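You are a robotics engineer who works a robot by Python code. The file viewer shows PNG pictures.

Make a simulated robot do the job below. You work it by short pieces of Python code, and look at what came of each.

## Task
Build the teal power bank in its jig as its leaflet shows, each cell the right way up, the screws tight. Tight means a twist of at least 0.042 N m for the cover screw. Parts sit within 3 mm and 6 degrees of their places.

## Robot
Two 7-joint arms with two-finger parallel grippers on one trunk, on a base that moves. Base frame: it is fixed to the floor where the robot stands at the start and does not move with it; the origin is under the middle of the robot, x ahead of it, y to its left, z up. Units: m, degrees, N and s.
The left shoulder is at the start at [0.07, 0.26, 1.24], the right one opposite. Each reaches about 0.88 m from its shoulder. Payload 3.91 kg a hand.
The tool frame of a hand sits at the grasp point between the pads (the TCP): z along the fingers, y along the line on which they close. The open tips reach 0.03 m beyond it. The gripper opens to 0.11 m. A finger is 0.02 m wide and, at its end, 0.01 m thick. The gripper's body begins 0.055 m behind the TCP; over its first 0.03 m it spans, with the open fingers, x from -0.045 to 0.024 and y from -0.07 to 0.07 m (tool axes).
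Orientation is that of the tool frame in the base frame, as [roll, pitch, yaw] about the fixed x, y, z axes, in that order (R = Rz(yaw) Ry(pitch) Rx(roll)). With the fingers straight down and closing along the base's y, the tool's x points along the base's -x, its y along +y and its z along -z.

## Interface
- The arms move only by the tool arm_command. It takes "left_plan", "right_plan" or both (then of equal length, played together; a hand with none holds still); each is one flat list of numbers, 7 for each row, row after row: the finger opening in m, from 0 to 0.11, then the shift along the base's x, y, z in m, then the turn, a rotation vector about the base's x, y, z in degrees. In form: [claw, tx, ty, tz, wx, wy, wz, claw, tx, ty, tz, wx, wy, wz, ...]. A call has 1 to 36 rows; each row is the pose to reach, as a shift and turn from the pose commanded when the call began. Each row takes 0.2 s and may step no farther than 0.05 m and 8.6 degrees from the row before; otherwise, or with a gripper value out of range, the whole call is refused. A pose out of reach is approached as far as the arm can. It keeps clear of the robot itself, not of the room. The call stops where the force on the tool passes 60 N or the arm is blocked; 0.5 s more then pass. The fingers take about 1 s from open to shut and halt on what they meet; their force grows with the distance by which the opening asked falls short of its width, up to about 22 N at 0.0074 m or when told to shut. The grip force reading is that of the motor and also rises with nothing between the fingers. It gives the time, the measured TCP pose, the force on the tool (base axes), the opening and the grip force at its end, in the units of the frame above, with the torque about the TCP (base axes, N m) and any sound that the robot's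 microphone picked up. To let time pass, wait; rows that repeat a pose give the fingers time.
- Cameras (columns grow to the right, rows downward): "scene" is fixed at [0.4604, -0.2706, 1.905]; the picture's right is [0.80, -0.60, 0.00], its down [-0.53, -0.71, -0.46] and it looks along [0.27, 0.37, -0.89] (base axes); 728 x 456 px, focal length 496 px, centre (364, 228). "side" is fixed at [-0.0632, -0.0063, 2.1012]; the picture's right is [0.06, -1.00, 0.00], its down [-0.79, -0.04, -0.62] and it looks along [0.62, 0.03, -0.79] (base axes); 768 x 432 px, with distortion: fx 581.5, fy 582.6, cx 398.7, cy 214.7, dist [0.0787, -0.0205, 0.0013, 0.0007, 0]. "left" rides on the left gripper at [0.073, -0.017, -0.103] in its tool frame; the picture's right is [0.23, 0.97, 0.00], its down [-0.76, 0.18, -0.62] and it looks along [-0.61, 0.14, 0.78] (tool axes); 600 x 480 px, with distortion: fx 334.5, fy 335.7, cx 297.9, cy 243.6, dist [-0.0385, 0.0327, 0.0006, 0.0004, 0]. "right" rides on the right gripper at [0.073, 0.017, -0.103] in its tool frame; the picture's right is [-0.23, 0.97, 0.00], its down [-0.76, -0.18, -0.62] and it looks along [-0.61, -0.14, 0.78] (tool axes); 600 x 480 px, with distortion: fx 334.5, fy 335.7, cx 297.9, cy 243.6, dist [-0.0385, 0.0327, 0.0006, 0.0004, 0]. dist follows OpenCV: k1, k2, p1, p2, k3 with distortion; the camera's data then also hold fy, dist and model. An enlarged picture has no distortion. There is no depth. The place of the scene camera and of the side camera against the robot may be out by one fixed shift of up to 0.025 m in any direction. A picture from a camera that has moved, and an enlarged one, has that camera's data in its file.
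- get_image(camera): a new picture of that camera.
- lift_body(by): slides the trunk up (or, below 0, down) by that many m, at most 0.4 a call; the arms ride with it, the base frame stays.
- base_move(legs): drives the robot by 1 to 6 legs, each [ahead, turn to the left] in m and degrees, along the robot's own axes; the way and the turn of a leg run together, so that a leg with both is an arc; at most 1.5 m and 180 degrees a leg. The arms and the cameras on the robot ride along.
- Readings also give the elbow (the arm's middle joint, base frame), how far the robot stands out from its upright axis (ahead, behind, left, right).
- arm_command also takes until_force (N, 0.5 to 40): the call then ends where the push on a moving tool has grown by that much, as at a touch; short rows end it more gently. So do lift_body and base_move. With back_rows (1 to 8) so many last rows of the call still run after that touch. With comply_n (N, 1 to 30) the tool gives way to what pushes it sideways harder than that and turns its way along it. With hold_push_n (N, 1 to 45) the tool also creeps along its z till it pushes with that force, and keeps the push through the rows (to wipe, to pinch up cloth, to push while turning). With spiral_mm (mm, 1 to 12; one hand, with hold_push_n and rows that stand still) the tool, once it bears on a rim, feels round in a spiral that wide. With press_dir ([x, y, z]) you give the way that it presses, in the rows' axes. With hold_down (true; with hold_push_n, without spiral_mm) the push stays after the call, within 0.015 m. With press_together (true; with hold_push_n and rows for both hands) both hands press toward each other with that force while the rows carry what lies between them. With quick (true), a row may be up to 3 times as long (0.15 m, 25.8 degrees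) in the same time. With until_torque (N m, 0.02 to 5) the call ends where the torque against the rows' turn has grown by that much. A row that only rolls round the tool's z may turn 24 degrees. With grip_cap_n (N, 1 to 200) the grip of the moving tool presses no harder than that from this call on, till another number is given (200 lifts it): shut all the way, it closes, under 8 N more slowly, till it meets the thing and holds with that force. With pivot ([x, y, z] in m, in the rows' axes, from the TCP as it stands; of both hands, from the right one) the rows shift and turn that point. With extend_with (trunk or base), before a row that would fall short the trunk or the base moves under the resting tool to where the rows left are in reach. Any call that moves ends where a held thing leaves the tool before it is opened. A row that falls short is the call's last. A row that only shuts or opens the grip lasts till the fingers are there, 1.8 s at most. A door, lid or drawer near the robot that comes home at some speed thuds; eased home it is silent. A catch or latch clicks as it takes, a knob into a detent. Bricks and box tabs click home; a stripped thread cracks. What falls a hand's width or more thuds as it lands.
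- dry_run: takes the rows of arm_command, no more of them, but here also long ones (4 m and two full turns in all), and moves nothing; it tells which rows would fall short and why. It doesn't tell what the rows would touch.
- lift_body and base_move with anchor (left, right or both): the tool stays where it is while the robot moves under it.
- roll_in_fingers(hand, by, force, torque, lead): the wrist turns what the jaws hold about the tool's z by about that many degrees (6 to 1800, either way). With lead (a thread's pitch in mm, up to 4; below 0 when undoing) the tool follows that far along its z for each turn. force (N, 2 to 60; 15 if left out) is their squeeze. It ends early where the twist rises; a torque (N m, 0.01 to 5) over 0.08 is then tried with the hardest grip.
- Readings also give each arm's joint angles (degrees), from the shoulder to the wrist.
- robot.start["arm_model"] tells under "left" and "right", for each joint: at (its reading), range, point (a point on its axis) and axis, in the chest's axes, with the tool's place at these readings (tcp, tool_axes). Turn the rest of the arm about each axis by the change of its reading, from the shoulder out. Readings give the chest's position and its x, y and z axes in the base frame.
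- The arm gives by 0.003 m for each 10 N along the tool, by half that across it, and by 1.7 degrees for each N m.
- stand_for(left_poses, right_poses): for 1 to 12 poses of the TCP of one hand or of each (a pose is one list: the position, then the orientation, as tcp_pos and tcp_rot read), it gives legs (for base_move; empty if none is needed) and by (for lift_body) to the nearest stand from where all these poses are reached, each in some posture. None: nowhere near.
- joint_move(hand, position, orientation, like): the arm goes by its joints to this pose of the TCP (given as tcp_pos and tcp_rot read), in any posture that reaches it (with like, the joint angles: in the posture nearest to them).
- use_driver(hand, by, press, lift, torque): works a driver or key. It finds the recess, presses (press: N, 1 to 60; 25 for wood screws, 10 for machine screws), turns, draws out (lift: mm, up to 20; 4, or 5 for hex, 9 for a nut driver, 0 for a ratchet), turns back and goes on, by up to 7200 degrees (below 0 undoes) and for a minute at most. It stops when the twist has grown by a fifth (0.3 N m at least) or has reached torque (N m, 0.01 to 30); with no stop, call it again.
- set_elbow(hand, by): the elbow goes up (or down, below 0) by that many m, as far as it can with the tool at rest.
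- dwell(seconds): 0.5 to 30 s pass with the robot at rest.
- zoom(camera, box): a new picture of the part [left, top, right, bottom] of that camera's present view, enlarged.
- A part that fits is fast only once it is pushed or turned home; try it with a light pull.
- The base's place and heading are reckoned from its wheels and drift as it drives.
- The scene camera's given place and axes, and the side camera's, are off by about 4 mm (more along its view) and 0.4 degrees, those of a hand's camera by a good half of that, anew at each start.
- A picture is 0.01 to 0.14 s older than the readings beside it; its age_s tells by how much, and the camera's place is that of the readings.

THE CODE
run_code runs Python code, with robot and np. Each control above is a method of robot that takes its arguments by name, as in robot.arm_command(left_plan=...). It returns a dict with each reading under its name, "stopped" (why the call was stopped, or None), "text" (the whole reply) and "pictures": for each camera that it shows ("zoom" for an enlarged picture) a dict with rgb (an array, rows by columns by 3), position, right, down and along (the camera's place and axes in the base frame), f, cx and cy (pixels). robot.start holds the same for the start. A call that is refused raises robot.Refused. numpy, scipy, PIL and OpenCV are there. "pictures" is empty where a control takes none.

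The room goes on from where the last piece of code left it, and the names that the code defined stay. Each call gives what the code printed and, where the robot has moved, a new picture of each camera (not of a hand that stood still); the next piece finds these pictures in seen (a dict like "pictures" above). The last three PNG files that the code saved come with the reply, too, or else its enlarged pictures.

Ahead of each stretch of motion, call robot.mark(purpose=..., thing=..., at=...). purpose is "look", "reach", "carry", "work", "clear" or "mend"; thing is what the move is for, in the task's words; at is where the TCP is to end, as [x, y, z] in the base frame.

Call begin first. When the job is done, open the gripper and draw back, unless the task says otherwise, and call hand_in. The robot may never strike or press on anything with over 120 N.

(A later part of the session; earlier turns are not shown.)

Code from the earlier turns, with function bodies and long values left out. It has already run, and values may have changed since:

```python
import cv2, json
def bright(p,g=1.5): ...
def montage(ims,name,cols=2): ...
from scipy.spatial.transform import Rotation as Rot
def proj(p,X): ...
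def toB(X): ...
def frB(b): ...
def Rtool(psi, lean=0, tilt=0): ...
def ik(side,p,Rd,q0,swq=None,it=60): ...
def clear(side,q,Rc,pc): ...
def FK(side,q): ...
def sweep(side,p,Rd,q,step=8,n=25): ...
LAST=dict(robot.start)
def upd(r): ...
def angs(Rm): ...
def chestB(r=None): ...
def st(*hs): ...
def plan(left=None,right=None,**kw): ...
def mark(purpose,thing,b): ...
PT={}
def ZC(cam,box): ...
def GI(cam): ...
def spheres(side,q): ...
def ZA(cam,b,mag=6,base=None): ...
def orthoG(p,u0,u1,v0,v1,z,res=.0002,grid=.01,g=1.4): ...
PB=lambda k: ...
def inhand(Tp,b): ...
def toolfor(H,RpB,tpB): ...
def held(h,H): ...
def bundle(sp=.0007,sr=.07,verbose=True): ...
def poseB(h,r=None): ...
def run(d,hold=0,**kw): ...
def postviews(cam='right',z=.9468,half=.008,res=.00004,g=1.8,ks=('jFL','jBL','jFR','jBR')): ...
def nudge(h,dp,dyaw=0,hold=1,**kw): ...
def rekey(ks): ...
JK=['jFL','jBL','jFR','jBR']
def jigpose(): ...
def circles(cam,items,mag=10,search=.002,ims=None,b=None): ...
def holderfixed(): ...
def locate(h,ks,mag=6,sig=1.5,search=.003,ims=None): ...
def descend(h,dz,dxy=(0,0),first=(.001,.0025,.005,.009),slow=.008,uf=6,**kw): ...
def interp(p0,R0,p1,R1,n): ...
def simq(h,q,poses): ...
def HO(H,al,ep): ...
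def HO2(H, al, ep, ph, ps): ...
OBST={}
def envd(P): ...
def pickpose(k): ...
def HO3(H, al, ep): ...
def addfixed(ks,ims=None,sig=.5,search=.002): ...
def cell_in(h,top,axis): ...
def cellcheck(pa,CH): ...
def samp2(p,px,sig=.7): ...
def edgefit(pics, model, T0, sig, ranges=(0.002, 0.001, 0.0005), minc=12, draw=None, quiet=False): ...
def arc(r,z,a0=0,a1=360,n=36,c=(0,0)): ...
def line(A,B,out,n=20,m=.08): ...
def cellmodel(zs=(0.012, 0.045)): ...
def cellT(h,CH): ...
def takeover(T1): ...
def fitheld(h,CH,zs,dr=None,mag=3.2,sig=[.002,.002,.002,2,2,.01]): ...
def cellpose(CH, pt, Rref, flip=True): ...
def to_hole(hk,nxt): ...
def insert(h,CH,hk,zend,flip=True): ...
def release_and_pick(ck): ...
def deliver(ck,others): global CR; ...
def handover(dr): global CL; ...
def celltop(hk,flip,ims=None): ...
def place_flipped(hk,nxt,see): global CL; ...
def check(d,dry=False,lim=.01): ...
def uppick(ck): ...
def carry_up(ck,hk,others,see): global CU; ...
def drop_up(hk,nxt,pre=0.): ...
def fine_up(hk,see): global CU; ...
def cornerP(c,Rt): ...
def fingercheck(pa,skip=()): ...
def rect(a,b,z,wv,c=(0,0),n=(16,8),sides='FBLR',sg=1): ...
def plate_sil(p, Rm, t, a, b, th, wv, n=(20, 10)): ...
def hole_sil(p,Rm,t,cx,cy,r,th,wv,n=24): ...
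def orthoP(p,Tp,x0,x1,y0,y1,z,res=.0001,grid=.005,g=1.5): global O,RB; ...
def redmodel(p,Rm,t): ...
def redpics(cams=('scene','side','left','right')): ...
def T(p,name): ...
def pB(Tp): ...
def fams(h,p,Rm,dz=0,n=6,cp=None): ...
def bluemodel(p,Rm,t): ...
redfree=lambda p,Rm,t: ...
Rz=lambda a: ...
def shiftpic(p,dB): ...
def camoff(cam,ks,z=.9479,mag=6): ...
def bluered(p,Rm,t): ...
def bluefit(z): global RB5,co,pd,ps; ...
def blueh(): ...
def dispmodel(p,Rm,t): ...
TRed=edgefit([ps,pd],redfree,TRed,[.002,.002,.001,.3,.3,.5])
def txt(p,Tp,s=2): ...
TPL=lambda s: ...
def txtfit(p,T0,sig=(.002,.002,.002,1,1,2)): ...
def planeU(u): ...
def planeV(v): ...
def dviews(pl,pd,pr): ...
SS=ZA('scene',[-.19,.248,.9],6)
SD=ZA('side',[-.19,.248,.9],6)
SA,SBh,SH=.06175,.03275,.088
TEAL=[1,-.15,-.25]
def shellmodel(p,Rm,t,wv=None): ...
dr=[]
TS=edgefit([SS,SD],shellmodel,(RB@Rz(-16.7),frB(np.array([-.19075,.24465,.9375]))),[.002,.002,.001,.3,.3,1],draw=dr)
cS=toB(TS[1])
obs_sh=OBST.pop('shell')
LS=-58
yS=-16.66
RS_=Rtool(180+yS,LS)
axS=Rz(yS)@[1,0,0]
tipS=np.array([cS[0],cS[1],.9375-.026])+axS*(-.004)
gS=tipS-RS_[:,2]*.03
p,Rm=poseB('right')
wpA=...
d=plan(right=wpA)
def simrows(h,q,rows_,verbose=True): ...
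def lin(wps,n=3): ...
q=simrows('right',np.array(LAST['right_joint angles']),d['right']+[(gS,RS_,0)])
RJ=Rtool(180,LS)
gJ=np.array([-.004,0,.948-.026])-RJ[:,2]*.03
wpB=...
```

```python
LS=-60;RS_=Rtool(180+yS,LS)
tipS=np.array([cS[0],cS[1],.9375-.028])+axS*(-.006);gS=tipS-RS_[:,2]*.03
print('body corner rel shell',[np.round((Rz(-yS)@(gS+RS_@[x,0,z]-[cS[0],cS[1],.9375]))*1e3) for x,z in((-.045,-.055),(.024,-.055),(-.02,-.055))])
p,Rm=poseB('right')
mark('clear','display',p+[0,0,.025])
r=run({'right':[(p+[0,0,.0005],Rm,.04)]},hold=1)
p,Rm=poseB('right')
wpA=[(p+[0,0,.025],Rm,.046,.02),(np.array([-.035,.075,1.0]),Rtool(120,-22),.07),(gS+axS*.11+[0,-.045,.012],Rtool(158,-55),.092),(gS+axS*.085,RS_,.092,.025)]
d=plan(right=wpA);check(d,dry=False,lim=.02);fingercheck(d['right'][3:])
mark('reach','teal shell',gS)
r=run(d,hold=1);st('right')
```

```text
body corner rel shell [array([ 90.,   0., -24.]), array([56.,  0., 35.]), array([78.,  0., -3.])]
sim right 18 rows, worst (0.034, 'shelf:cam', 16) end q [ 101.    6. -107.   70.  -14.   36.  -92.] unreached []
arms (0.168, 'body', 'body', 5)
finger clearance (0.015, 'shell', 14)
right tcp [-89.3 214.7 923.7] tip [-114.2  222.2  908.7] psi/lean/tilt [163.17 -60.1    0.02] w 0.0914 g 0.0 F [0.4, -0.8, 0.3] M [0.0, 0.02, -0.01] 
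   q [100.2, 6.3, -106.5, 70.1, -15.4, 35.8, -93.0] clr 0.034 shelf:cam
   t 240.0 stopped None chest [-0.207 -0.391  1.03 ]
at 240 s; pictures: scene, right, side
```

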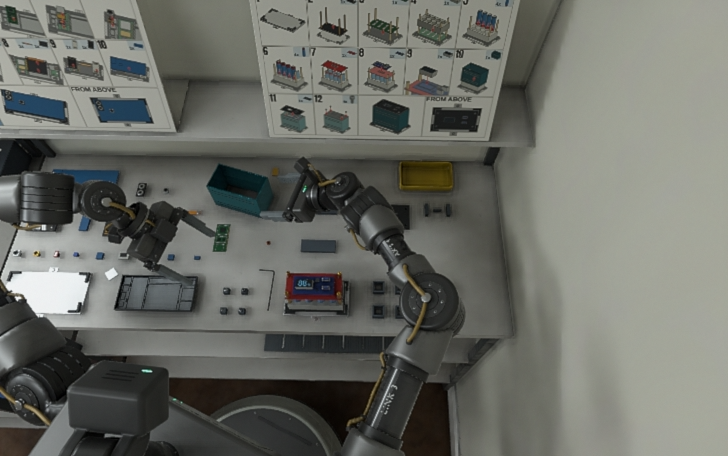

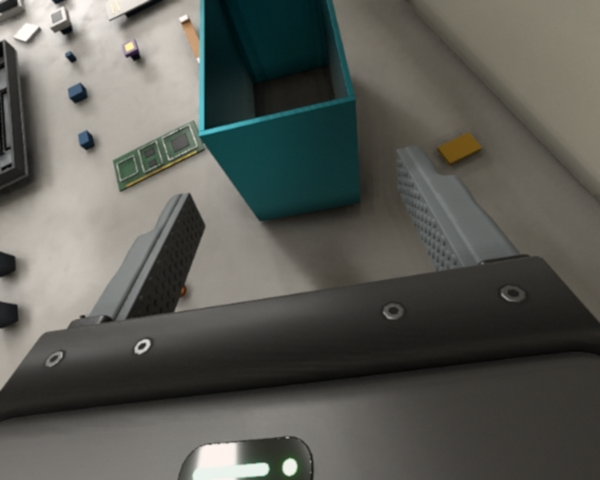

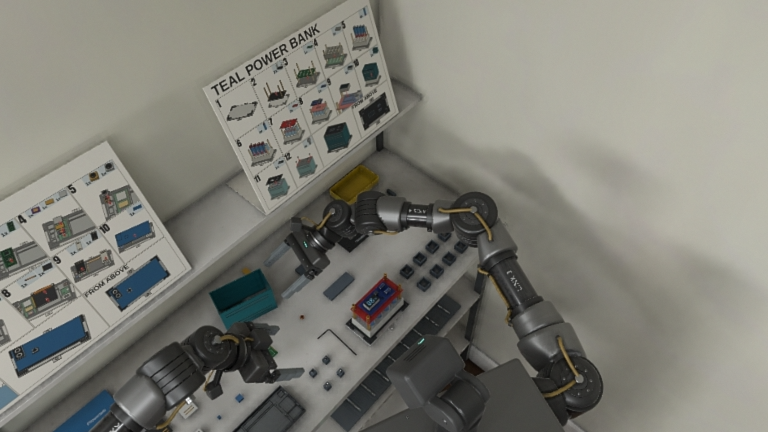

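```python
ps=ZA('scene',[0,0,.92],7);pd=ZA('side',[0,0,.92],7);RS1=ZA('right',[-.15,.235,.92],1.5)
TS2=edgefit([RS1],shellmodel,TS,[.002,.002,.001,.3,.3,1]);print(pB(TS2))
lf=ZC('scene',[450,48,520,92])
montage([bright(ps,1.5),bright(pd,1.4),bright(RS1,1.3),bright(lf,1.3)],'a.png',2)
rekey(JK);addfixed(JK);bundle(verbose=False);print([np.round(PB(k)*1e3,2) for k in JK],jigpose()[0]*1e3,np.degrees(np.arctan2(jigpose()[1][1,0],jigpose()[1][0,0])))
Rc,pc=chestB();p,Rm=poseB('right');q=np.array(LAST['right_joint angles'])
for qq in sweep('right',Rc.T@(p-pc),Rc.T@Rm,q,8):
    print(np.round(qq).astype(int).tolist(),np.round((Rc@FK('right',qq)[2][3]+pc)*1e3),clear('right',qq,Rc,pc))
```

```text
edgefit n 47 inl 0.96 dz [ 0.46  0.49 -0.87 -0.44 -0.07 -0.26] +- [0.24 0.1  0.21 0.14 0.22 0.14]
[-190.37  245.09  936.  ] rpy [  0.15   0.02 -16.92]
{'jFL': 2, 'jBL': 2, 'jFR': 2, 'jBR': 2}
[array([-52.41, -22.44, 947.99]), array([-52.62,  21.58, 947.97]), array([ 53.57, -21.9 , 947.77]), array([ 53.35,  22.  , 947.98])] [  0.4743  -0.1884 947.9313] 0.2581113568097706
[77, -5, -38, 50, -82, 1, -141] [159. -69. 972.] (0.0296028372810515, 'jFR:elbow')
[78, -4, -43, 52, -79, 5, -139] [167. -71. 976.] (0.035929639283729, 'shelf:cam')
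[79, -2, -48, 53, -75, 9, -136] [175. -72. 981.] (0.03592960665573814, 'shelf:cam')
[81, -1, -52, 55, -72, 13, -134] [182. -74. 987.] (0.03592962282500389, 'shelf:cam')
[82, 0, -57, 57, -68, 16, -131] [189. -76. 994.] (0.03592968478703129, 'shelf:cam')
[83, 2, -62, 59, -64, 19, -128] [ 196.  -78. 1001.] (0.035929781608370286, 'shelf:cam')
[85, 3, -67, 61, -60, 22, -125] [ 202.  -80. 1008.] (0.035929898022868154, 'shelf:cam')
[86, 4, -71, 62, -56, 25, -121] [ 208.  -81. 1016.] (0.035930018770224434, 'shelf:cam')
[88, 5, -76, 64, -51, 27, -118] [ 212.  -83. 1025.] (0.035930131748957435, 'shelf:cam')
[90, 5, -80, 65, -46, 29, -114] [ 216.  -85. 1033.] (0.035930229244348924, 'shelf:cam')
[91, 6, -85, 66, -41, 31, -111] [ 220.  -87. 1042.] (0.03593030762364326, 'shelf:cam')
[93, 6, -89, 67, -36, 32, -107] [ 222.  -88. 1051.] (0.035930366297440355, 'shelf:cam')
[95, 7, -94, 68, -31, 33, -104] [ 223.  -90. 1061.] (0.03593040637854335, 'shelf:cam')
[97, 7, -98, 69, -26, 34, -100] [ 224.  -91. 1070.] (0.03593041484747054, 'shelf:cam')
[98, 7, -102, 70, -21, 35, -97] [ 223.  -92. 1079.] (0.03593089155180123, 'shelf:cam')
[100, 6, -106, 70, -15, 36, -93] [ 220.  -92. 1088.] (0.0344068722886056, 'shelf:cam')
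[102, 6, -111, 71, -10, 36, -89] [ 219.  -93. 1096.] (0.03593093975356798, 'shelf:cam')
[103, 5, -115, 71, -4, 36, -86] [ 216.  -93. 1104.] (0.03593038575652142, 'shelf:cam')
[105, 5, -119, 71, 1, 36, -82] [ 212.  -93. 1112.] (0.03593038481801288, 'shelf:cam')
[106, 4, -124, 71, 6, 36, -79] [ 206.  -92. 1120.] (0.03593036577193105, 'shelf:cam')
[108, 3, -128, 70, 12, 36, -75] [ 201.  -92. 1126.] (0.035930340537059964, 'shelf:cam')
[109, 2, -132, 70, 17, 36, -71] [ 194.  -91. 1132.] (0.03593030935874533, 'shelf:cam')
[110, 0, -136, 69, 23, 35, -68] [ 186.  -90. 1138.] (0.03593027173449762, 'shelf:cam')
[111, -1, -140, 69, 28, 34, -64] [ 178.  -88. 1142.] (0.03593022669080848, 'shelf:cam')
[112, -3, -144, 68, 33, 33, -60] [ 170.  -87. 1146.] (0.035930173137583926, 'shelf:cam')
at 240 s; pictures: a.png
```

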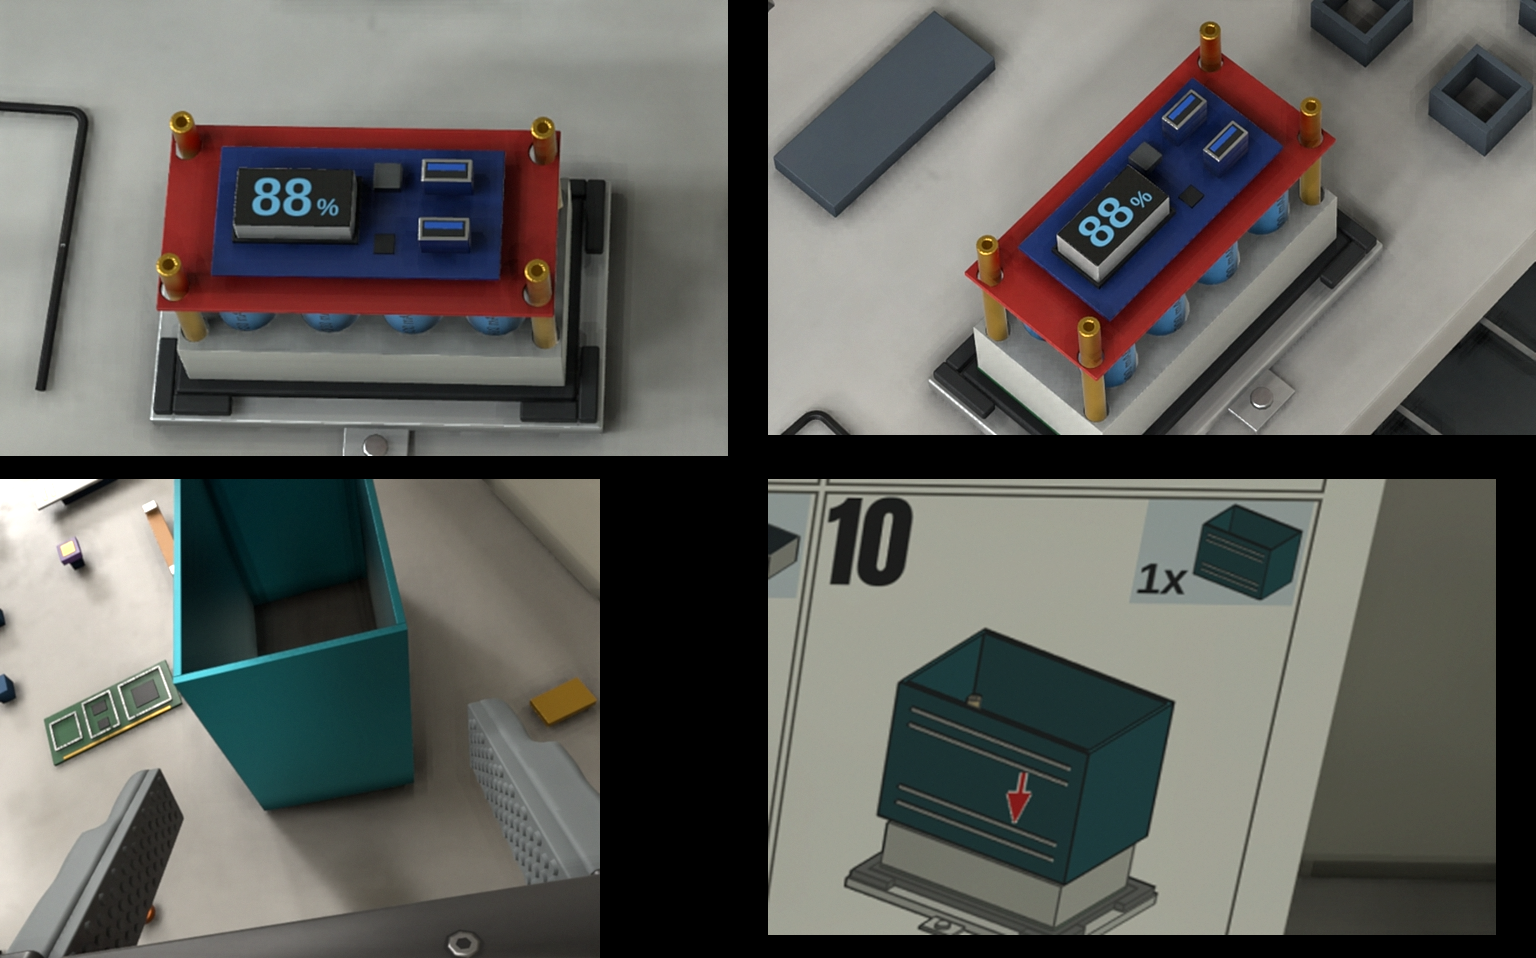

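```python
cS=np.array([-.1906,.2450,.937]);yS=-16.75;RS_=Rtool(180+yS,LS);axS=Rz(yS)@[1,0,0]
tipS=cS+[0,0,-.028]+axS*(-.007);gS=tipS-RS_[:,2]*.03
OBST.pop('shell',None)
RJ=Rtool(180.25,LS);gJ=np.array([.0005-.007,0,.948-.028])-RJ[:,2]*.03
wpB=[(p,Rm),(gS,RS_),(gS+[0,-.004,.008],RS_),(gS+[.015,-.06,.02],Rtool(166,LS)),(gS+[.04,-.12,.07],Rtool(170,LS)),(gJ+[-.06,.04,.105],Rtool(177,LS)),(gJ+[0,0,.1],RJ),(gJ,RJ)]
q0=np.array([111,-1,-140,69,28,34,-64.])
q2=simrows('right',q0,lin(wpB))
```

```text
[-117.  223.  924.] [110, -4, -139, 66, 27, 34, -63] 35 shelf:cam 
[-145.  231.  924.] [109, -8, -138, 62, 25, 34, -61] 34 shelf:cam 
[-172.  240.  924.] [108, -11, -136, 58, 24, 34, -60] 34 shelf:cam 
[-172.  238.  927.] [108, -11, -136, 59, 24, 34, -60] 32 shelf:cam 
[-172.  237.  929.] [109, -11, -136, 59, 24, 34, -60] 29 shelf:cam 
[-172.  236.  932.] [109, -11, -136, 60, 24, 34, -60] 26 shelf:cam 
[-167.  217.  936.] [112, -9, -137, 66, 25, 31, -61] 23 shelf:cam 
[-162.  198.  940.] [114, -7, -137, 72, 26, 29, -62] 25 shelf:cam 
[-157.  180.  944.] [116, -5, -138, 77, 26, 27, -63] 33 shelf:cam 
[-149.  160.  961.] [119, -3, -138, 82, 27, 27, -63] 41 shelf:cam 
[-141.  140.  977.] [122, 0, -138, 86, 28, 28, -64] 56 jBL:body 
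[-132.  120.  994.] [125, 2, -138, 91, 29, 28, -64] 53 jBL:body 
[-102.   93. 1009.] [128, 7, -140, 95, 30, 32, -66] 59 jBL:body 
[ -71.   67. 1025.] [131, 11, -141, 99, 31, 36, -68] 71 disp:body 
[ -41.   40. 1040.] [134, 16, -143, 102, 33, 40, -69] 85 usb:body 
[ -21.   27. 1038.] [135, 19, -145, 104, 33, 43, -71] 82 wall:elbow 
[  -1.   13. 1037.] [136, 21, -146, 105, 32, 45, -74] 67 wall:elbow 
[  19.    0. 1035.] [136, 25, -146, 107, 30, 48, -77] 51 wall:elbow 
[  19.    0. 1002.] [132, 25, -146, 108, 26, 46, -82] 46 wall:elbow 
[ 19.   0. 968.] [129, 25, -146, 109, 24, 43, -87] 32 jFR:body 
[ 19.   0. 935.] [125, 25, -146, 110, 22, 41, -92] 17 jFR:body
at 240 s; pictures: none, as the robot has not moved
```

```python
r=upd(robot.set_elbow(hand='right',by=.052));st('right')
d=plan(right=[(gS+axS*.03,RS_,.088,.025),(gS,RS_,.078,.015)]);check(d,dry=False,lim=.02)
r=run(d,until_force=5);st('right')
RS2=ZA('right',cS,1.3)
print(pB(edgefit([RS2],shellmodel,TS2,[.002,.002,.001,.3,.3,1])))
montage([bright(RS2,1.3),bright(ZA('scene',cS,6),1.4)],'a.png',2)
```

```text
right tcp [-89.1 215.  923.6] tip [-113.9  222.5  908.6] psi/lean/tilt [163.17 -60.     0.02] w 0.0914 g 0.0 F [0.5, 0.2, -0.3] M [0.02, -0.01, 0.02] 
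   q [110.2, -0.2, -136.8, 69.2, 23.8, 34.8, -66.7] clr 0.035 shelf:cam
   t 241.2 stopped None chest [-0.207 -0.39   1.03 ]
sim right 6 rows, worst (0.035, 'shelf:cam', 5) end q [ 107.  -10. -133.   59.   20.   35.  -63.] unreached []
arms (0.156, 'body', 'body', 5)
right tcp [-172.6  238.5  923.6] tip [-197.5  245.9  908.6] psi/lean/tilt [163.51 -60.1   -0.05] w 0.0776 g 0.1 F [-0.7, -0.6, 0.6] M [0.02, -0.02, 0.03] 
   q [105.7, -8.7, -126.6, 59.9, 11.8, 35.5, -69.7] clr 0.034 shelf:cam
   t 245.4 stopped None chest [-0.206 -0.39   1.029]
edgefit n 41 inl 0.98 dz [-0.54 -0.98 -0.6  -0.1  -0.04  0.22] +- [0.36 0.05 0.18 0.23 0.21 0.09]
[-191.17  244.31  935.4 ] rpy [  0.06  -0.02 -16.69]
at 245 s; pictures: scene, right, side, a.png
```

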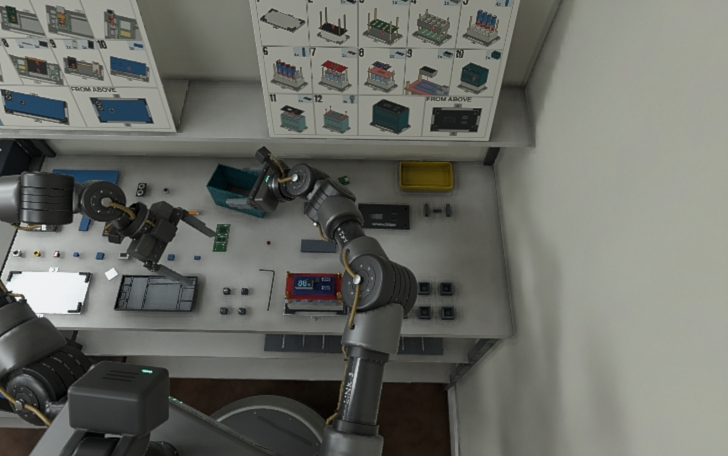

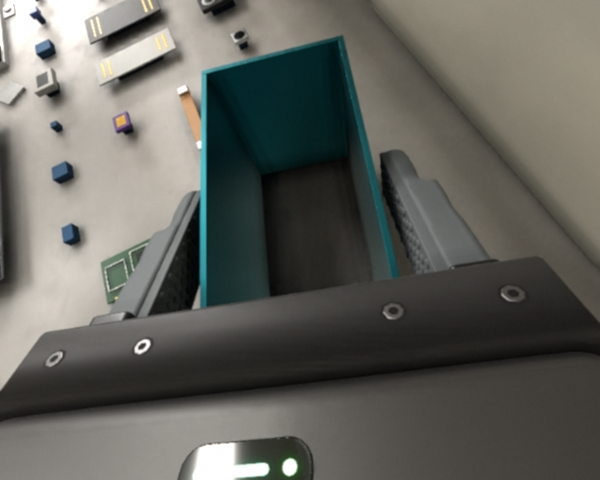

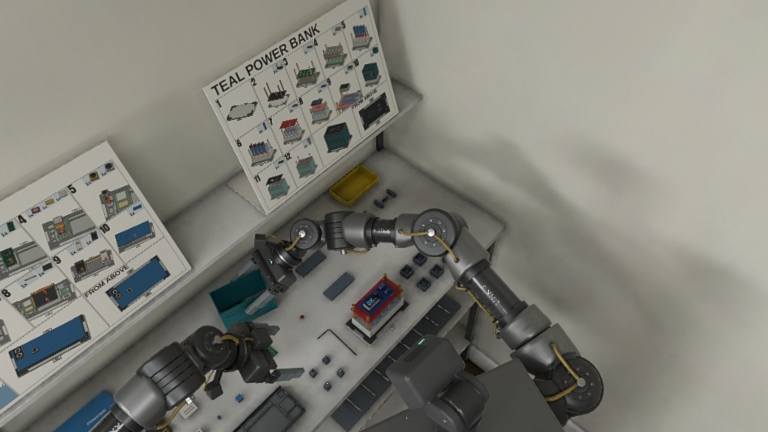

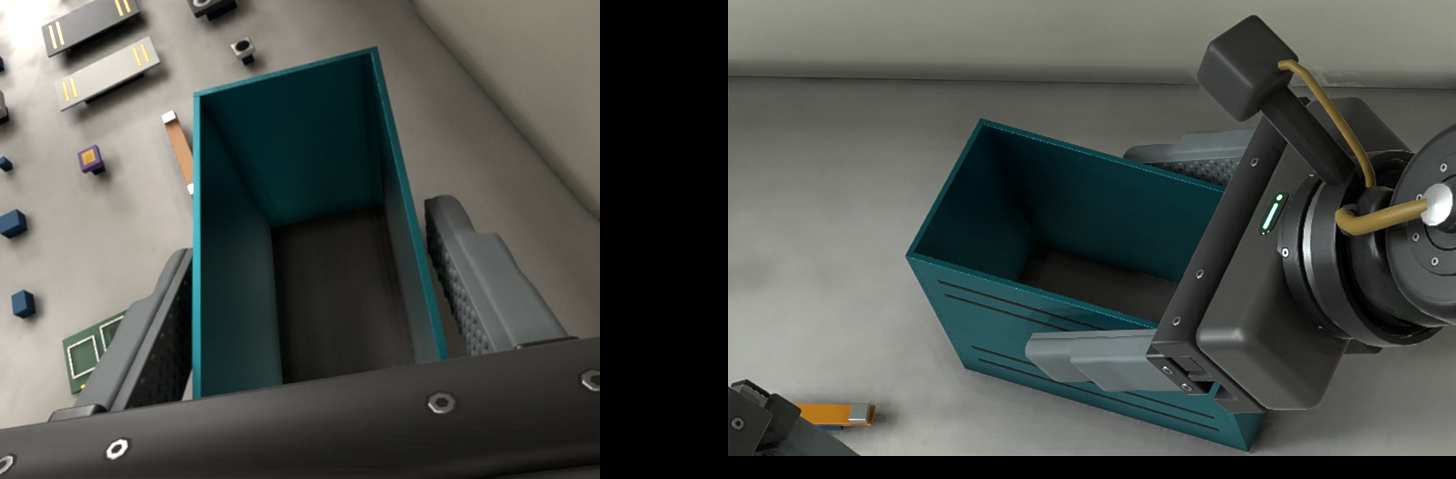

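```python
p,Rm=poseB('right')
r=run({'right':[(p,Rm,.069),(p,Rm,.054)]},hold=2);st('right')
b=GI('right');RS3=ZA('right',cS,1.3,b);SS=ZA('scene',cS,6);SD=ZA('side',cS,6)
TSr=edgefit([RS3],shellmodel,TS2,[.002,.002,.001,.2,.2,1]);print('hand',pB(TSr));HS=inhand(TSr,b);print(np.round(HS[1]*1e3,2),np.round(HS[0],4))
TSf=edgefit([SS,SD],shellmodel,TS,[.002,.002,.0005,.1,.1,1]);print('fixed',pB(TSf))
Rflat=RB@Rz(Rot.from_matrix(RB.T@TSr[0]).as_euler('xyz',degrees=True)[2]);HS=inhand((Rflat,TSr[1]),b)
assert LAST['right_width']>.06
p,Rm=poseB('right')
pJ,RJ=toolfor(HS,Rz(.25),[.0004,-.0003,.948]);print(pJ,angs(RJ))
mid=pJ+[-.085,.06,.105]
d=plan(right=[(p+[0,-.004,.008],Rm,.054,.008),(p+[.015,-.06,.02],Rtool(166,LS),.054,.025),(p+[.04,-.12,.07],Rtool(170,LS),.054,.03),(mid,Rtool(176,LS),.054,.03)])
check(d,dry=False,lim=.018)
mark('carry','teal shell',pJ)
r=run(d);st('right')
```

```text
right tcp [-173.1  238.3  924. ] tip [-198.   245.7  909. ] psi/lean/tilt [163.41 -60.1   -0.05] w 0.066 g 22.0 F [0.3, -0.1, 0.8] M [0.04, 0.08, 0.07] 
   q [105.8, -8.7, -126.6, 60.1, 11.8, 35.4, -69.7] clr 0.033 shelf:cam
   t 246.8 stopped None chest [-0.206 -0.39   1.029]
edgefit n 39 inl 0.85 dz [-1.21 -1.91  0.99 -0.06 -0.01  0.2 ] +- [0.34 0.06 0.19 0.17 0.18 0.1 ]
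hand [-192.08  243.61  936.98] rpy [  0.1    0.01 -16.72]
[20.54  0.16 10.48] [[-0.4988 -0.0007  0.8667]
 [-0.0017  1.     -0.0001]
 [-0.8667 -0.0016 -0.4988]]
edgefit n 118 inl 0.86 dz [-0.42 -1.12 -0.2   0.02 -0.04  0.  ] +- [0.07 0.14 0.21 0.07 0.09 0.09]
fixed [-191.67  243.79  936.65] rpy [  0.61   0.04 -16.66]
[ 0.0197 -0.0003  0.9354] [-179.6515  -60.0846   -0.0439]
sim right 12 rows, worst (0.024, 'shelf:cam', 2) end q [ 127.   18. -128.  100.   15.   40.  -73.] unreached []
arms (0.135, 'body', 'body', 4)
right tcp [ -65.7   60.5 1041.3] tip [ -91.5   62.4 1026.3] psi/lean/tilt [176.01 -59.8   -0.05] w 0.066 g 22.3 F [0.0, -0.2, -1.3] M [-0.06, -0.05, 0.01] 
   q [125.8, 18.9, -124.5, 99.6, 10.8, 40.5, -75.3] clr 0.078 wall:elbow
   t 249.7 stopped None chest [-0.205 -0.39   1.03 ]
at 250 s; pictures: scene, right, side, 1117_zoom.png, 1119_zoom.png, 1121_zoom.png
```

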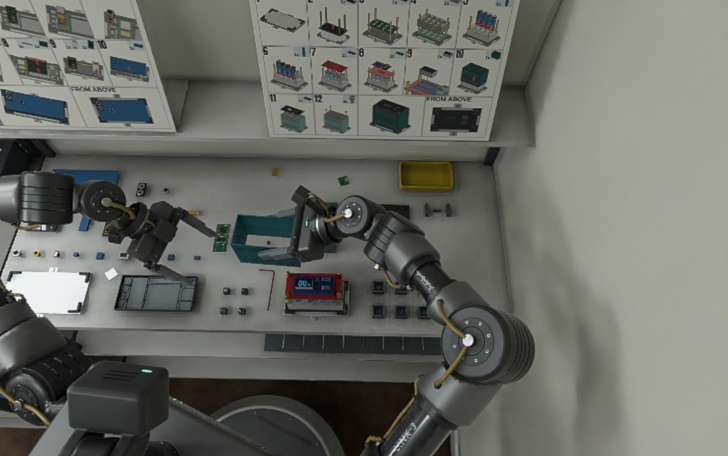

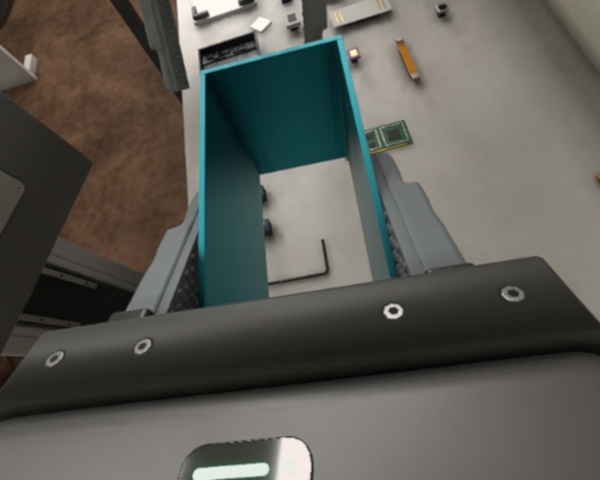

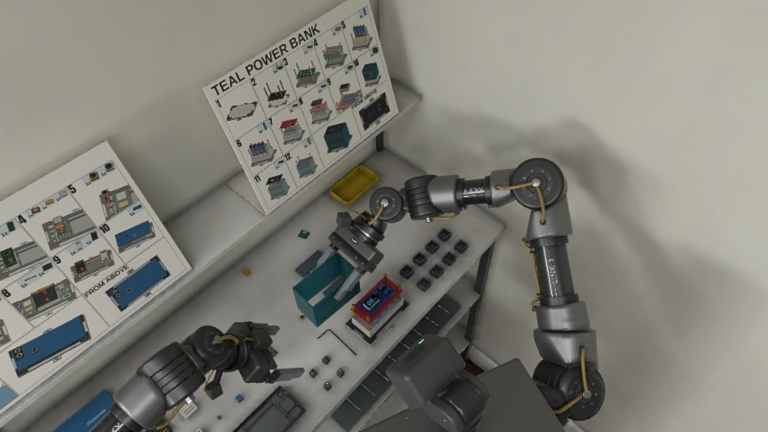

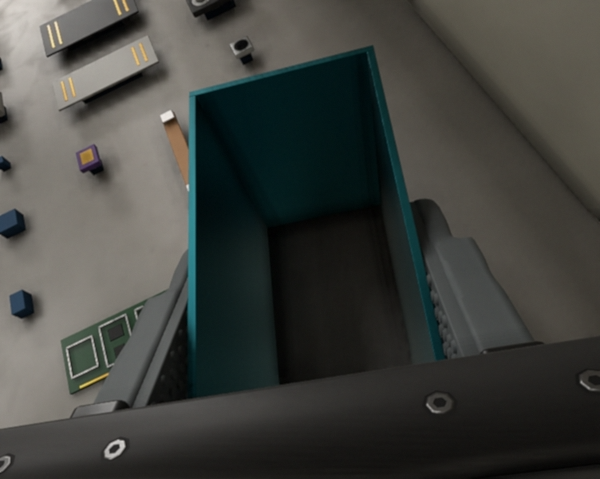

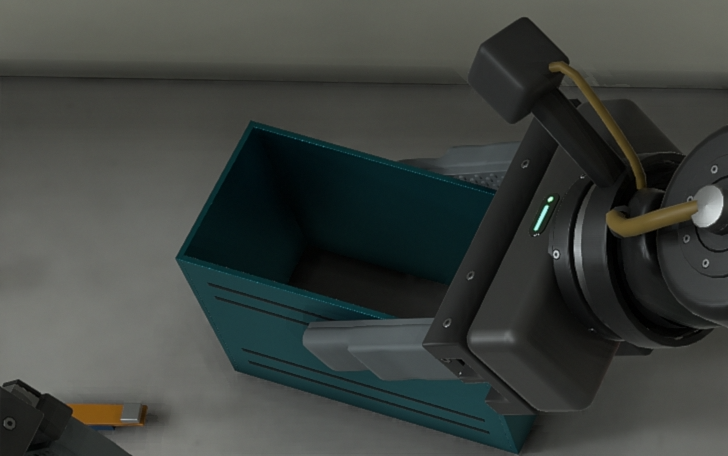

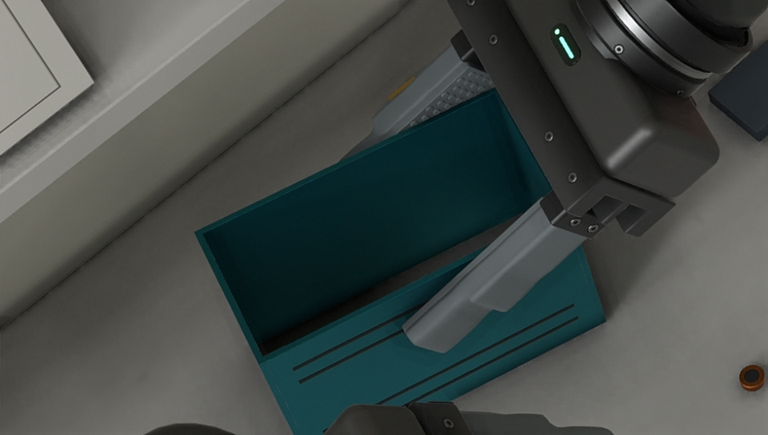

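```python
Rc,pc=chestB();p,Rm=poseB('right');q=np.array(LAST['right_joint angles'])
def elbc(qq):
    S,N=spheres('right',qq);Pw=S[:,:3]@Rc.T+pc;return round(float((.429-Pw[:,0]-S[:,3]).min()*1e3))
for qq in sweep('right',Rc.T@(p-pc),Rc.T@Rm,q,8)[-8:]:
    q1=simrows('right',qq,lin([(p,Rm),(pJ+[0,0,.095],RJ)],4),False);q2=simrows('right',q1,lin([(pJ+[0,0,.095],RJ),(pJ,RJ)],4),False)
    print(np.round(qq).astype(int).tolist(),round((Rc@FK('right',qq)[2][3]+pc)[2]*1e3),'hover',round(q1[2]),elbc(q1),'final',round(q2[2]),elbc(q2))
def shellpics():
    t=toB(held('right',HS)[1])-[0,0,.044];return ZA('scene',t,5),ZA('side',t,5),ZA('left',t-[.06,0,0],2),ZA('right',t+[-.02,0,.044],1.3)
PS=shellpics();dr=[]
print('held',pB(held('right',HS)))
for SH in(.087,.088):
  print(SH,'fixed',pB(edgefit(PS[:2],shellmodel,held('right',HS),[.002,.002,.002,1,1,1],quiet=True)))
  print('left',pB(edgefit(PS[2:3],shellmodel,held('right',HS),[.001,.002,.002,1,1,1],quiet=True)))
  print('right',pB(edgefit(PS[3:],shellmodel,held('right',HS),[.002,.002,.002,1,1,1],quiet=True)))
print('all',pB(edgefit(PS,shellmodel,held('right',HS),[.002,.002,.002,1,1,1],draw=dr)))
montage(dr,'a.png',2)
```

```text
[119, 22, -111, 100, -6, 40, -82] 1197 hover -116 3 final -122 -1
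[122, 21, -115, 100, 0, 40, -80] 1209 hover -121 7 final -127 4
[124, 20, -120, 100, 5, 40, -77] 1220 hover -126 14 final -132 11
[126, 19, -124, 100, 11, 40, -75] 1231 hover -131 21 final -137 19
[128, 17, -129, 100, 16, 40, -73] 1242 hover -136 29 final -142 28
[130, 16, -133, 100, 22, 39, -71] 1252 hover -141 39 final -146 36
[132, 14, -138, 99, 28, 39, -68] 1261 hover -146 50 final -146 36
[133, 12, -142, 99, 34, 38, -66] 1269 hover -146 50 final -146 36
held [ -85.01   62.02 1053.83] rpy [ 0.01 -0.28 -4.09]
0.087 fixed [ -84.67   61.9  1053.14] rpy [ 0.29 -0.23 -3.82]
left [ -85.77   61.77 1053.51] rpy [ 0.11  0.33 -3.86]
right [ -84.96   62.2  1053.99] rpy [ 0.11 -0.36 -4.03]
0.088 fixed [ -84.83   61.71 1053.4 ] rpy [ 0.66 -0.44 -3.9 ]
left [ -85.6    61.74 1054.45] rpy [ 0.06  0.35 -3.93]
right [ -84.96   62.2  1053.99] rpy [ 0.11 -0.36 -4.03]
edgefit n 198 inl 0.60 dz [ 0.12 -0.08 -0.27  0.37 -0.17  0.24] +- [0.12 0.07 0.11 0.09 0.12 0.07]
all [ -84.9    61.94 1053.57] rpy [ 0.38 -0.45 -3.85]
at 250 s; pictures: a.png
```

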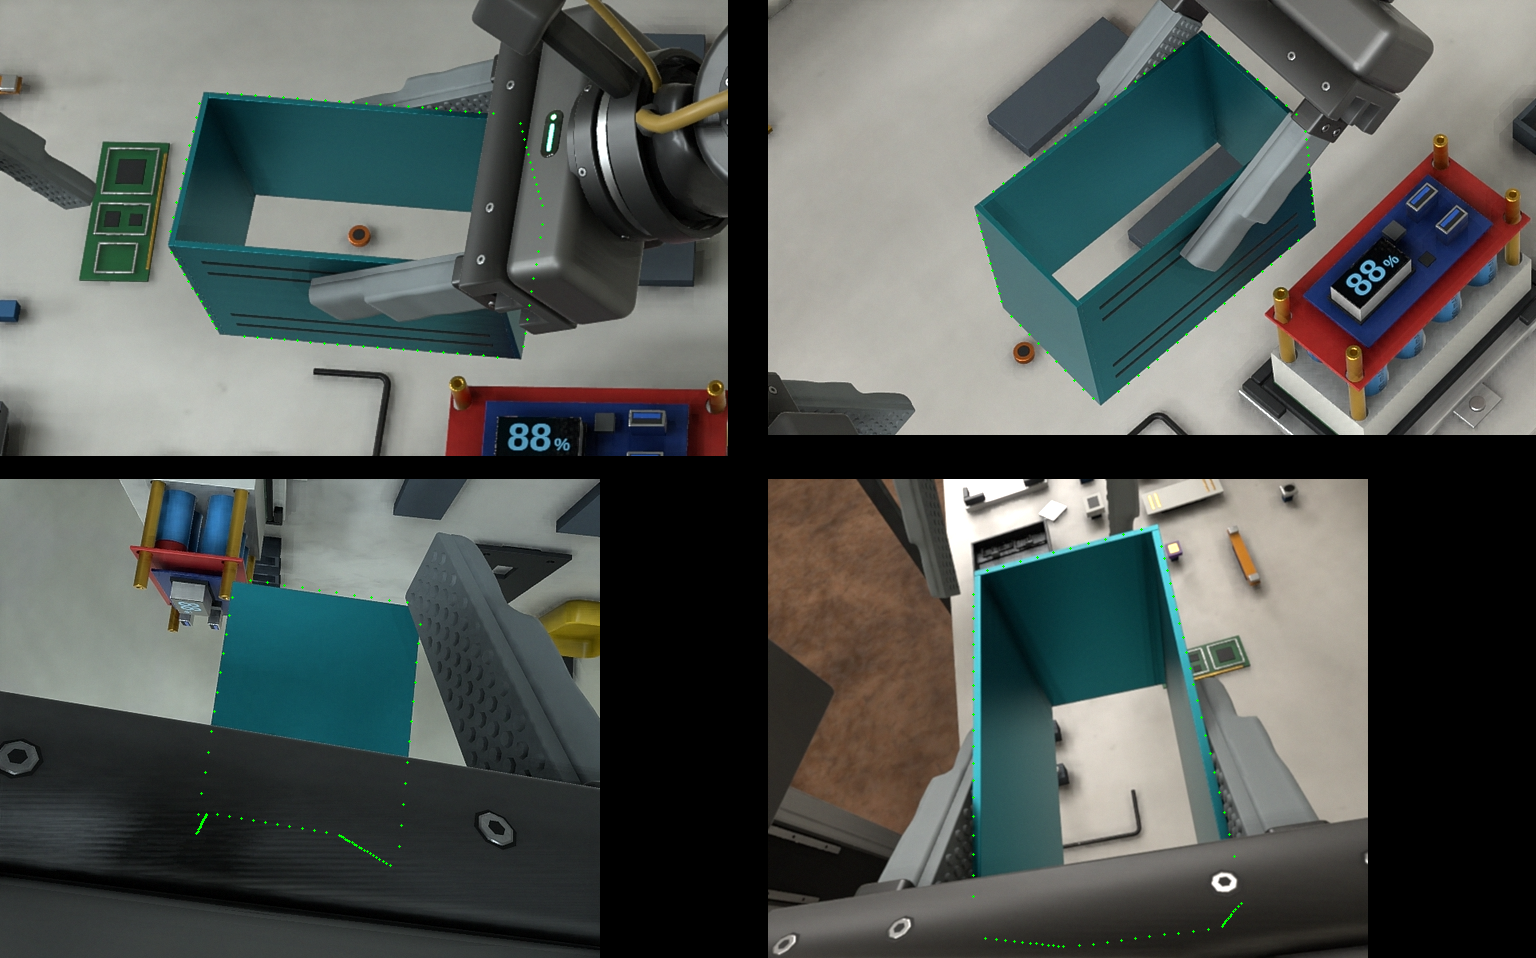

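```python
SH=.087
r=upd(robot.set_elbow(hand='right',by=.033));st('right')
Hc=(HS[0]@Rot.from_euler('xyz',[.1,-.05,.1],degrees=True).as_matrix(),HS[1]);HS=Hc
pJ,RJ=toolfor(HS,Rz(.25),[.0003,-.0003,.860+SH]);hov=pJ+[0,0,.0925]
d=plan(right=[(hov+[-.01,.007,.009],RJ,.054,.03),(hov,RJ,.054,.01)]);check(d,dry=False,lim=.02)
r=run(d,hold=1);st('right')
PS=shellpics();dr=[]
print('held',pB(held('right',HS)))
def bot(Tq): return np.round((toB(Tq[1]+Tq[0]@[0,0,-SH]))*1e3,2)
for nm,pp,sg in(('fixed',PS[:2],[.002,.002,.002,.3,.3,1]),('left',PS[2:3],[.001,.002,.002,.5,.3,.3]),('right',PS[3:],[.002,.002,.002,.5,.5,1])):
    Tq=edgefit(pp,shellmodel,held('right',HS),sg,quiet=True,draw=dr);print(nm,pB(Tq),'bottom',bot(Tq))
print('red left',pB(edgefit([ZA('left',[-.03,0,.93],6)],redfree,TRed,[.0005,.002,.001,.3,.3,.3],quiet=True)))
montage(dr,'a.png',2)
```

```text
right tcp [ -66.1   60.5 1041.2] tip [ -92.    62.4 1026.1] psi/lean/tilt [175.91 -59.7   -0.05] w 0.066 g 22.5 F [0.0, 0.7, -2.3] M [-0.01, -0.03, 0.0] 
   q [131.8, 13.4, -138.5, 98.9, 28.9, 38.9, -67.9] clr 0.086 disp:body
   t 250.5 stopped None chest [-0.208 -0.391  1.029]
sim right 7 rows, worst (0.051, 'wall:elbow', 6) end q [ 135.   25. -146.  107.   29.   48.  -78.] unreached []
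arms (0.227, 'body', 'body', 0)
right tcp [  18.9   -0.6 1025.6] tip [  -7.1   -0.8 1010.6] psi/lean/tilt [-179.68  -60.1     0.12] w 0.066 g 22.2 F [-0.4, -0.5, -1.3] M [-0.03, -0.04, 0.0] 
   q [129.0, 31.4, -131.3, 107.9, 10.5, 48.5, -84.1] clr 0.022 wall:elbow
   t 252.5 stopped None chest [-0.208 -0.391  1.028]
held [  -0.44   -0.52 1038.19] rpy [-0.24 -0.03  0.32]
fixed [  -0.74   -0.57 1037.52] rpy [-0.09  0.06  0.13] bottom [ -0.82  -0.71 950.52]
left [  -0.75   -0.85 1038.37] rpy [-0.19  0.    0.39] bottom [ -0.75  -1.14 951.37]
right [   0.19   -0.53 1038.15] rpy [-0.26  0.09  0.41] bottom [  0.05  -0.92 951.15]
red left [  0.14  -1.46 929.79] rpy [-0.17  0.41  0.29]
at 252 s; pictures: scene, right, side, a.png
```

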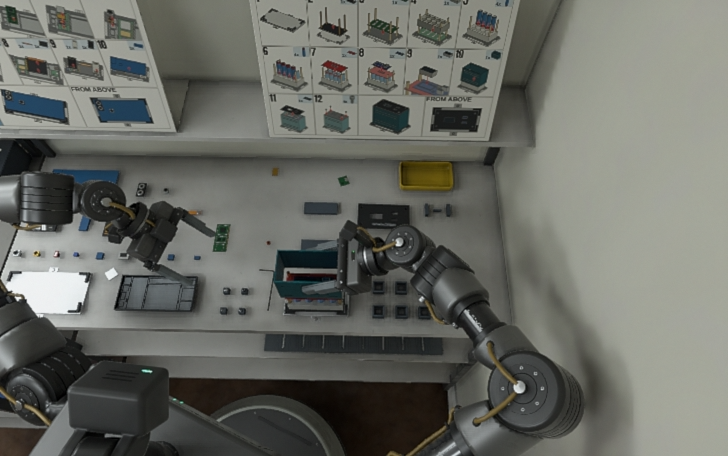

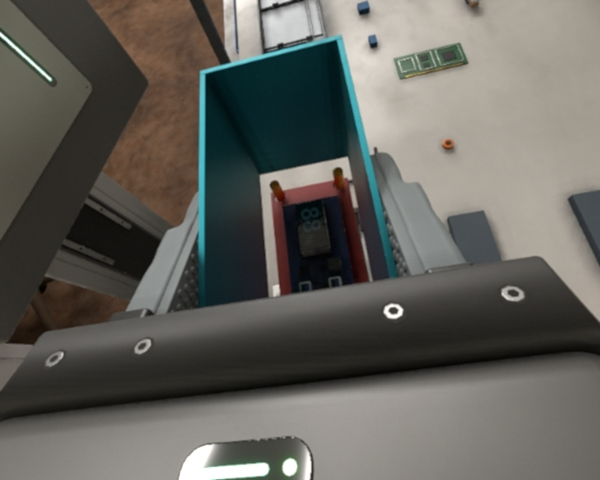

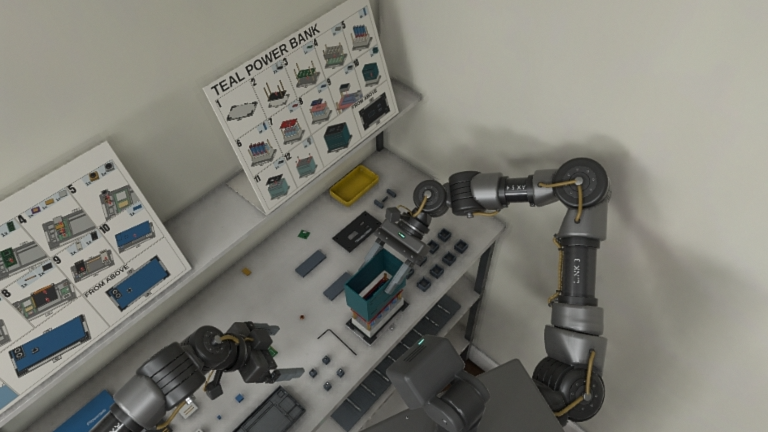

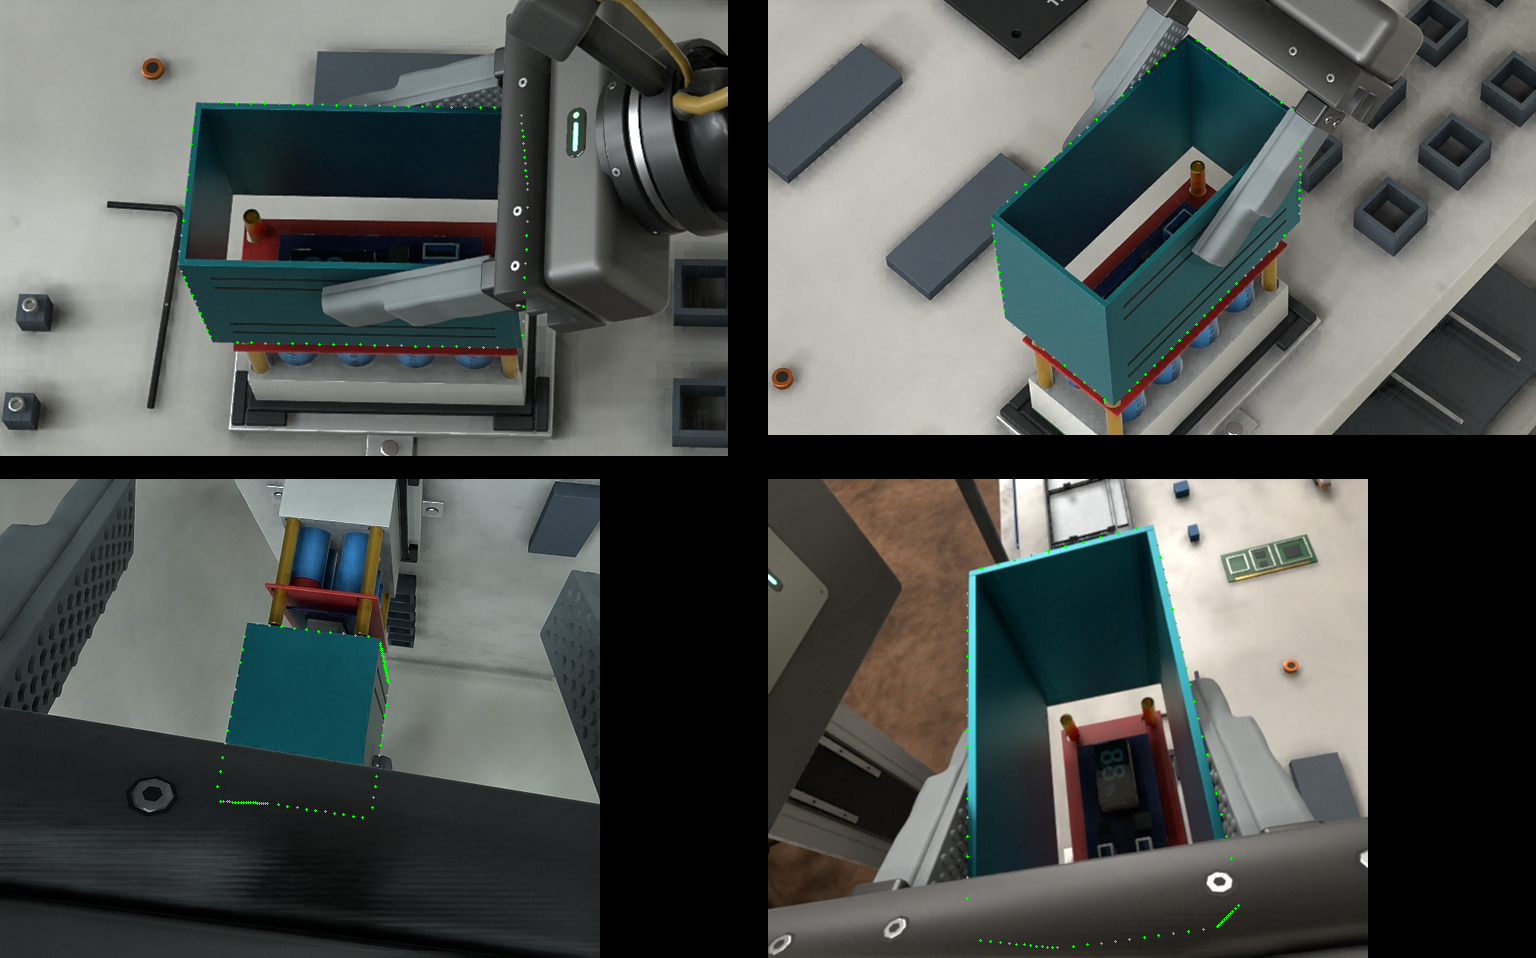

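```python
Rc,pc=chestB();q=np.array(LAST['right_joint angles']);t_,Rm_,P_,A_=FK('right',q)
eB=Rc@P_[3]+pc;aB=Rc@A_[3];print(eB,aB,toB(np.array(LAST['right_elbow'])))
E1=ZA('scene',eB,3.5);E2=ZA('side',eB,4)
ims=[]
e1=np.cross(aB,[0,0,1]);e1/=np.linalg.norm(e1);e2=np.cross(aB,e1)
for pp in(E1,E2):
    im=bright(pp,1.6).copy()
    for dd_,col in((-.06,(255,0,0)),(-.03,(255,255,0)),(0,(0,255,0)),(.03,(0,255,255)),(.06,(0,0,255))):
        X=np.array([frB(eB+aB*dd_+.055*(np.cos(a)*e1+np.sin(a)*e2)) for a in np.linspace(0,6.283,60)])
        for c in proj(pp,X): cv2.circle(im,(int(c[0]),int(c[1])),1,col,-1)
    ims.append(im)
montage(ims,'a.png',2)
```

```text
[ 0.3306 -0.2516  1.2236] [-0.5987  0.0372  0.8001] [ 0.3288 -0.2513  1.226 ]
at 252 s; pictures: a.png
```

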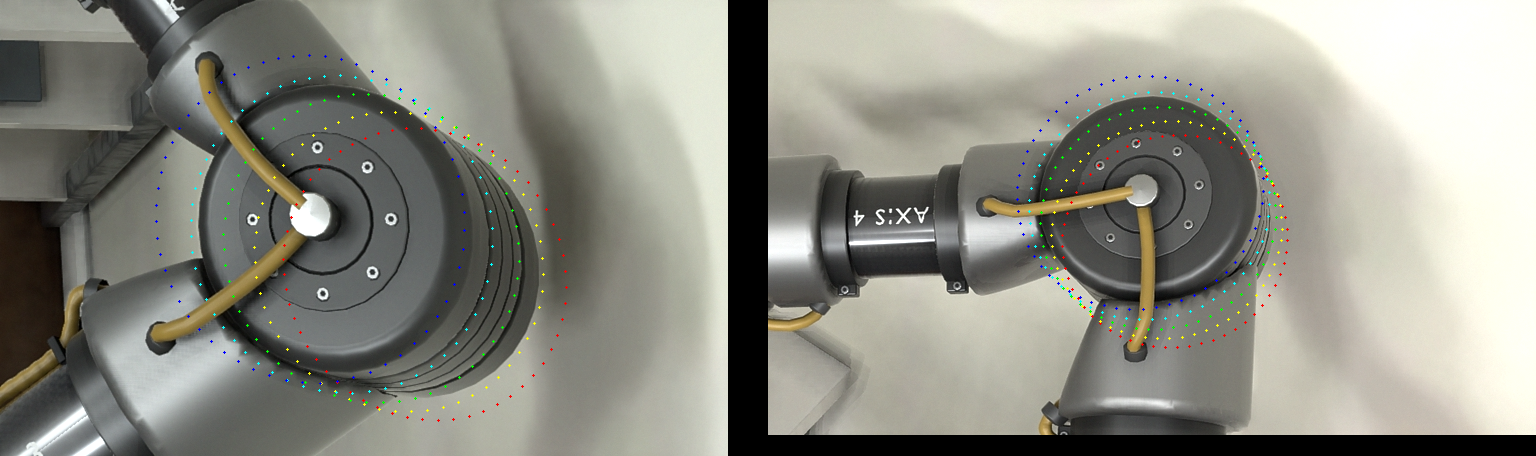

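```python
p,Rm=poseB('right');q_=p+[.001,.0003,0]
r=run({'right':[(q_-[0,0,z],Rm,.054) for z in(.0015,.005,.01,.015,.019,.022,.025,.03,.035,.04)]},until_force=5);st('right')
PS=shellpics();dr=[]
for nm,pp,sg in(('fixed',PS[:2],[.002,.002,.002,.3,.3,1]),('left',PS[2:3],[.001,.002,.002,.5,.3,.3])):
    Tq=edgefit(pp,shellmodel,held('right',HS),sg,quiet=True,draw=dr);print(nm,pB(Tq),'bottom',bot(Tq))
montage(dr+[bright(PS[3],1.8)],'a.png',2)
```

```text
right tcp [ 19.9  -0.  985.5] tip [ -6.1  -0.1 970.6] psi/lean/tilt [-179.97  -60.2     0.1 ] w 0.066 g 21.6 F [-0.9, 0.3, -0.6] M [-0.03, -0.05, -0.03] 
   q [122.2, 33.5, -126.0, 109.4, 1.4, 45.7, -91.9] clr 0.007 wall:elbow
   t 254.9 stopped None chest [-0.206 -0.391  1.029]
fixed [  1.1   -0.54 998.07] rpy [-0.19  0.05  0.11] bottom [  1.03  -0.83 911.07]
left [  0.59  -0.99 997.73] rpy [-0.18  0.08  0.26] bottom [  0.48  -1.27 910.73]
at 255 s; pictures: scene, right, side, a.png
```

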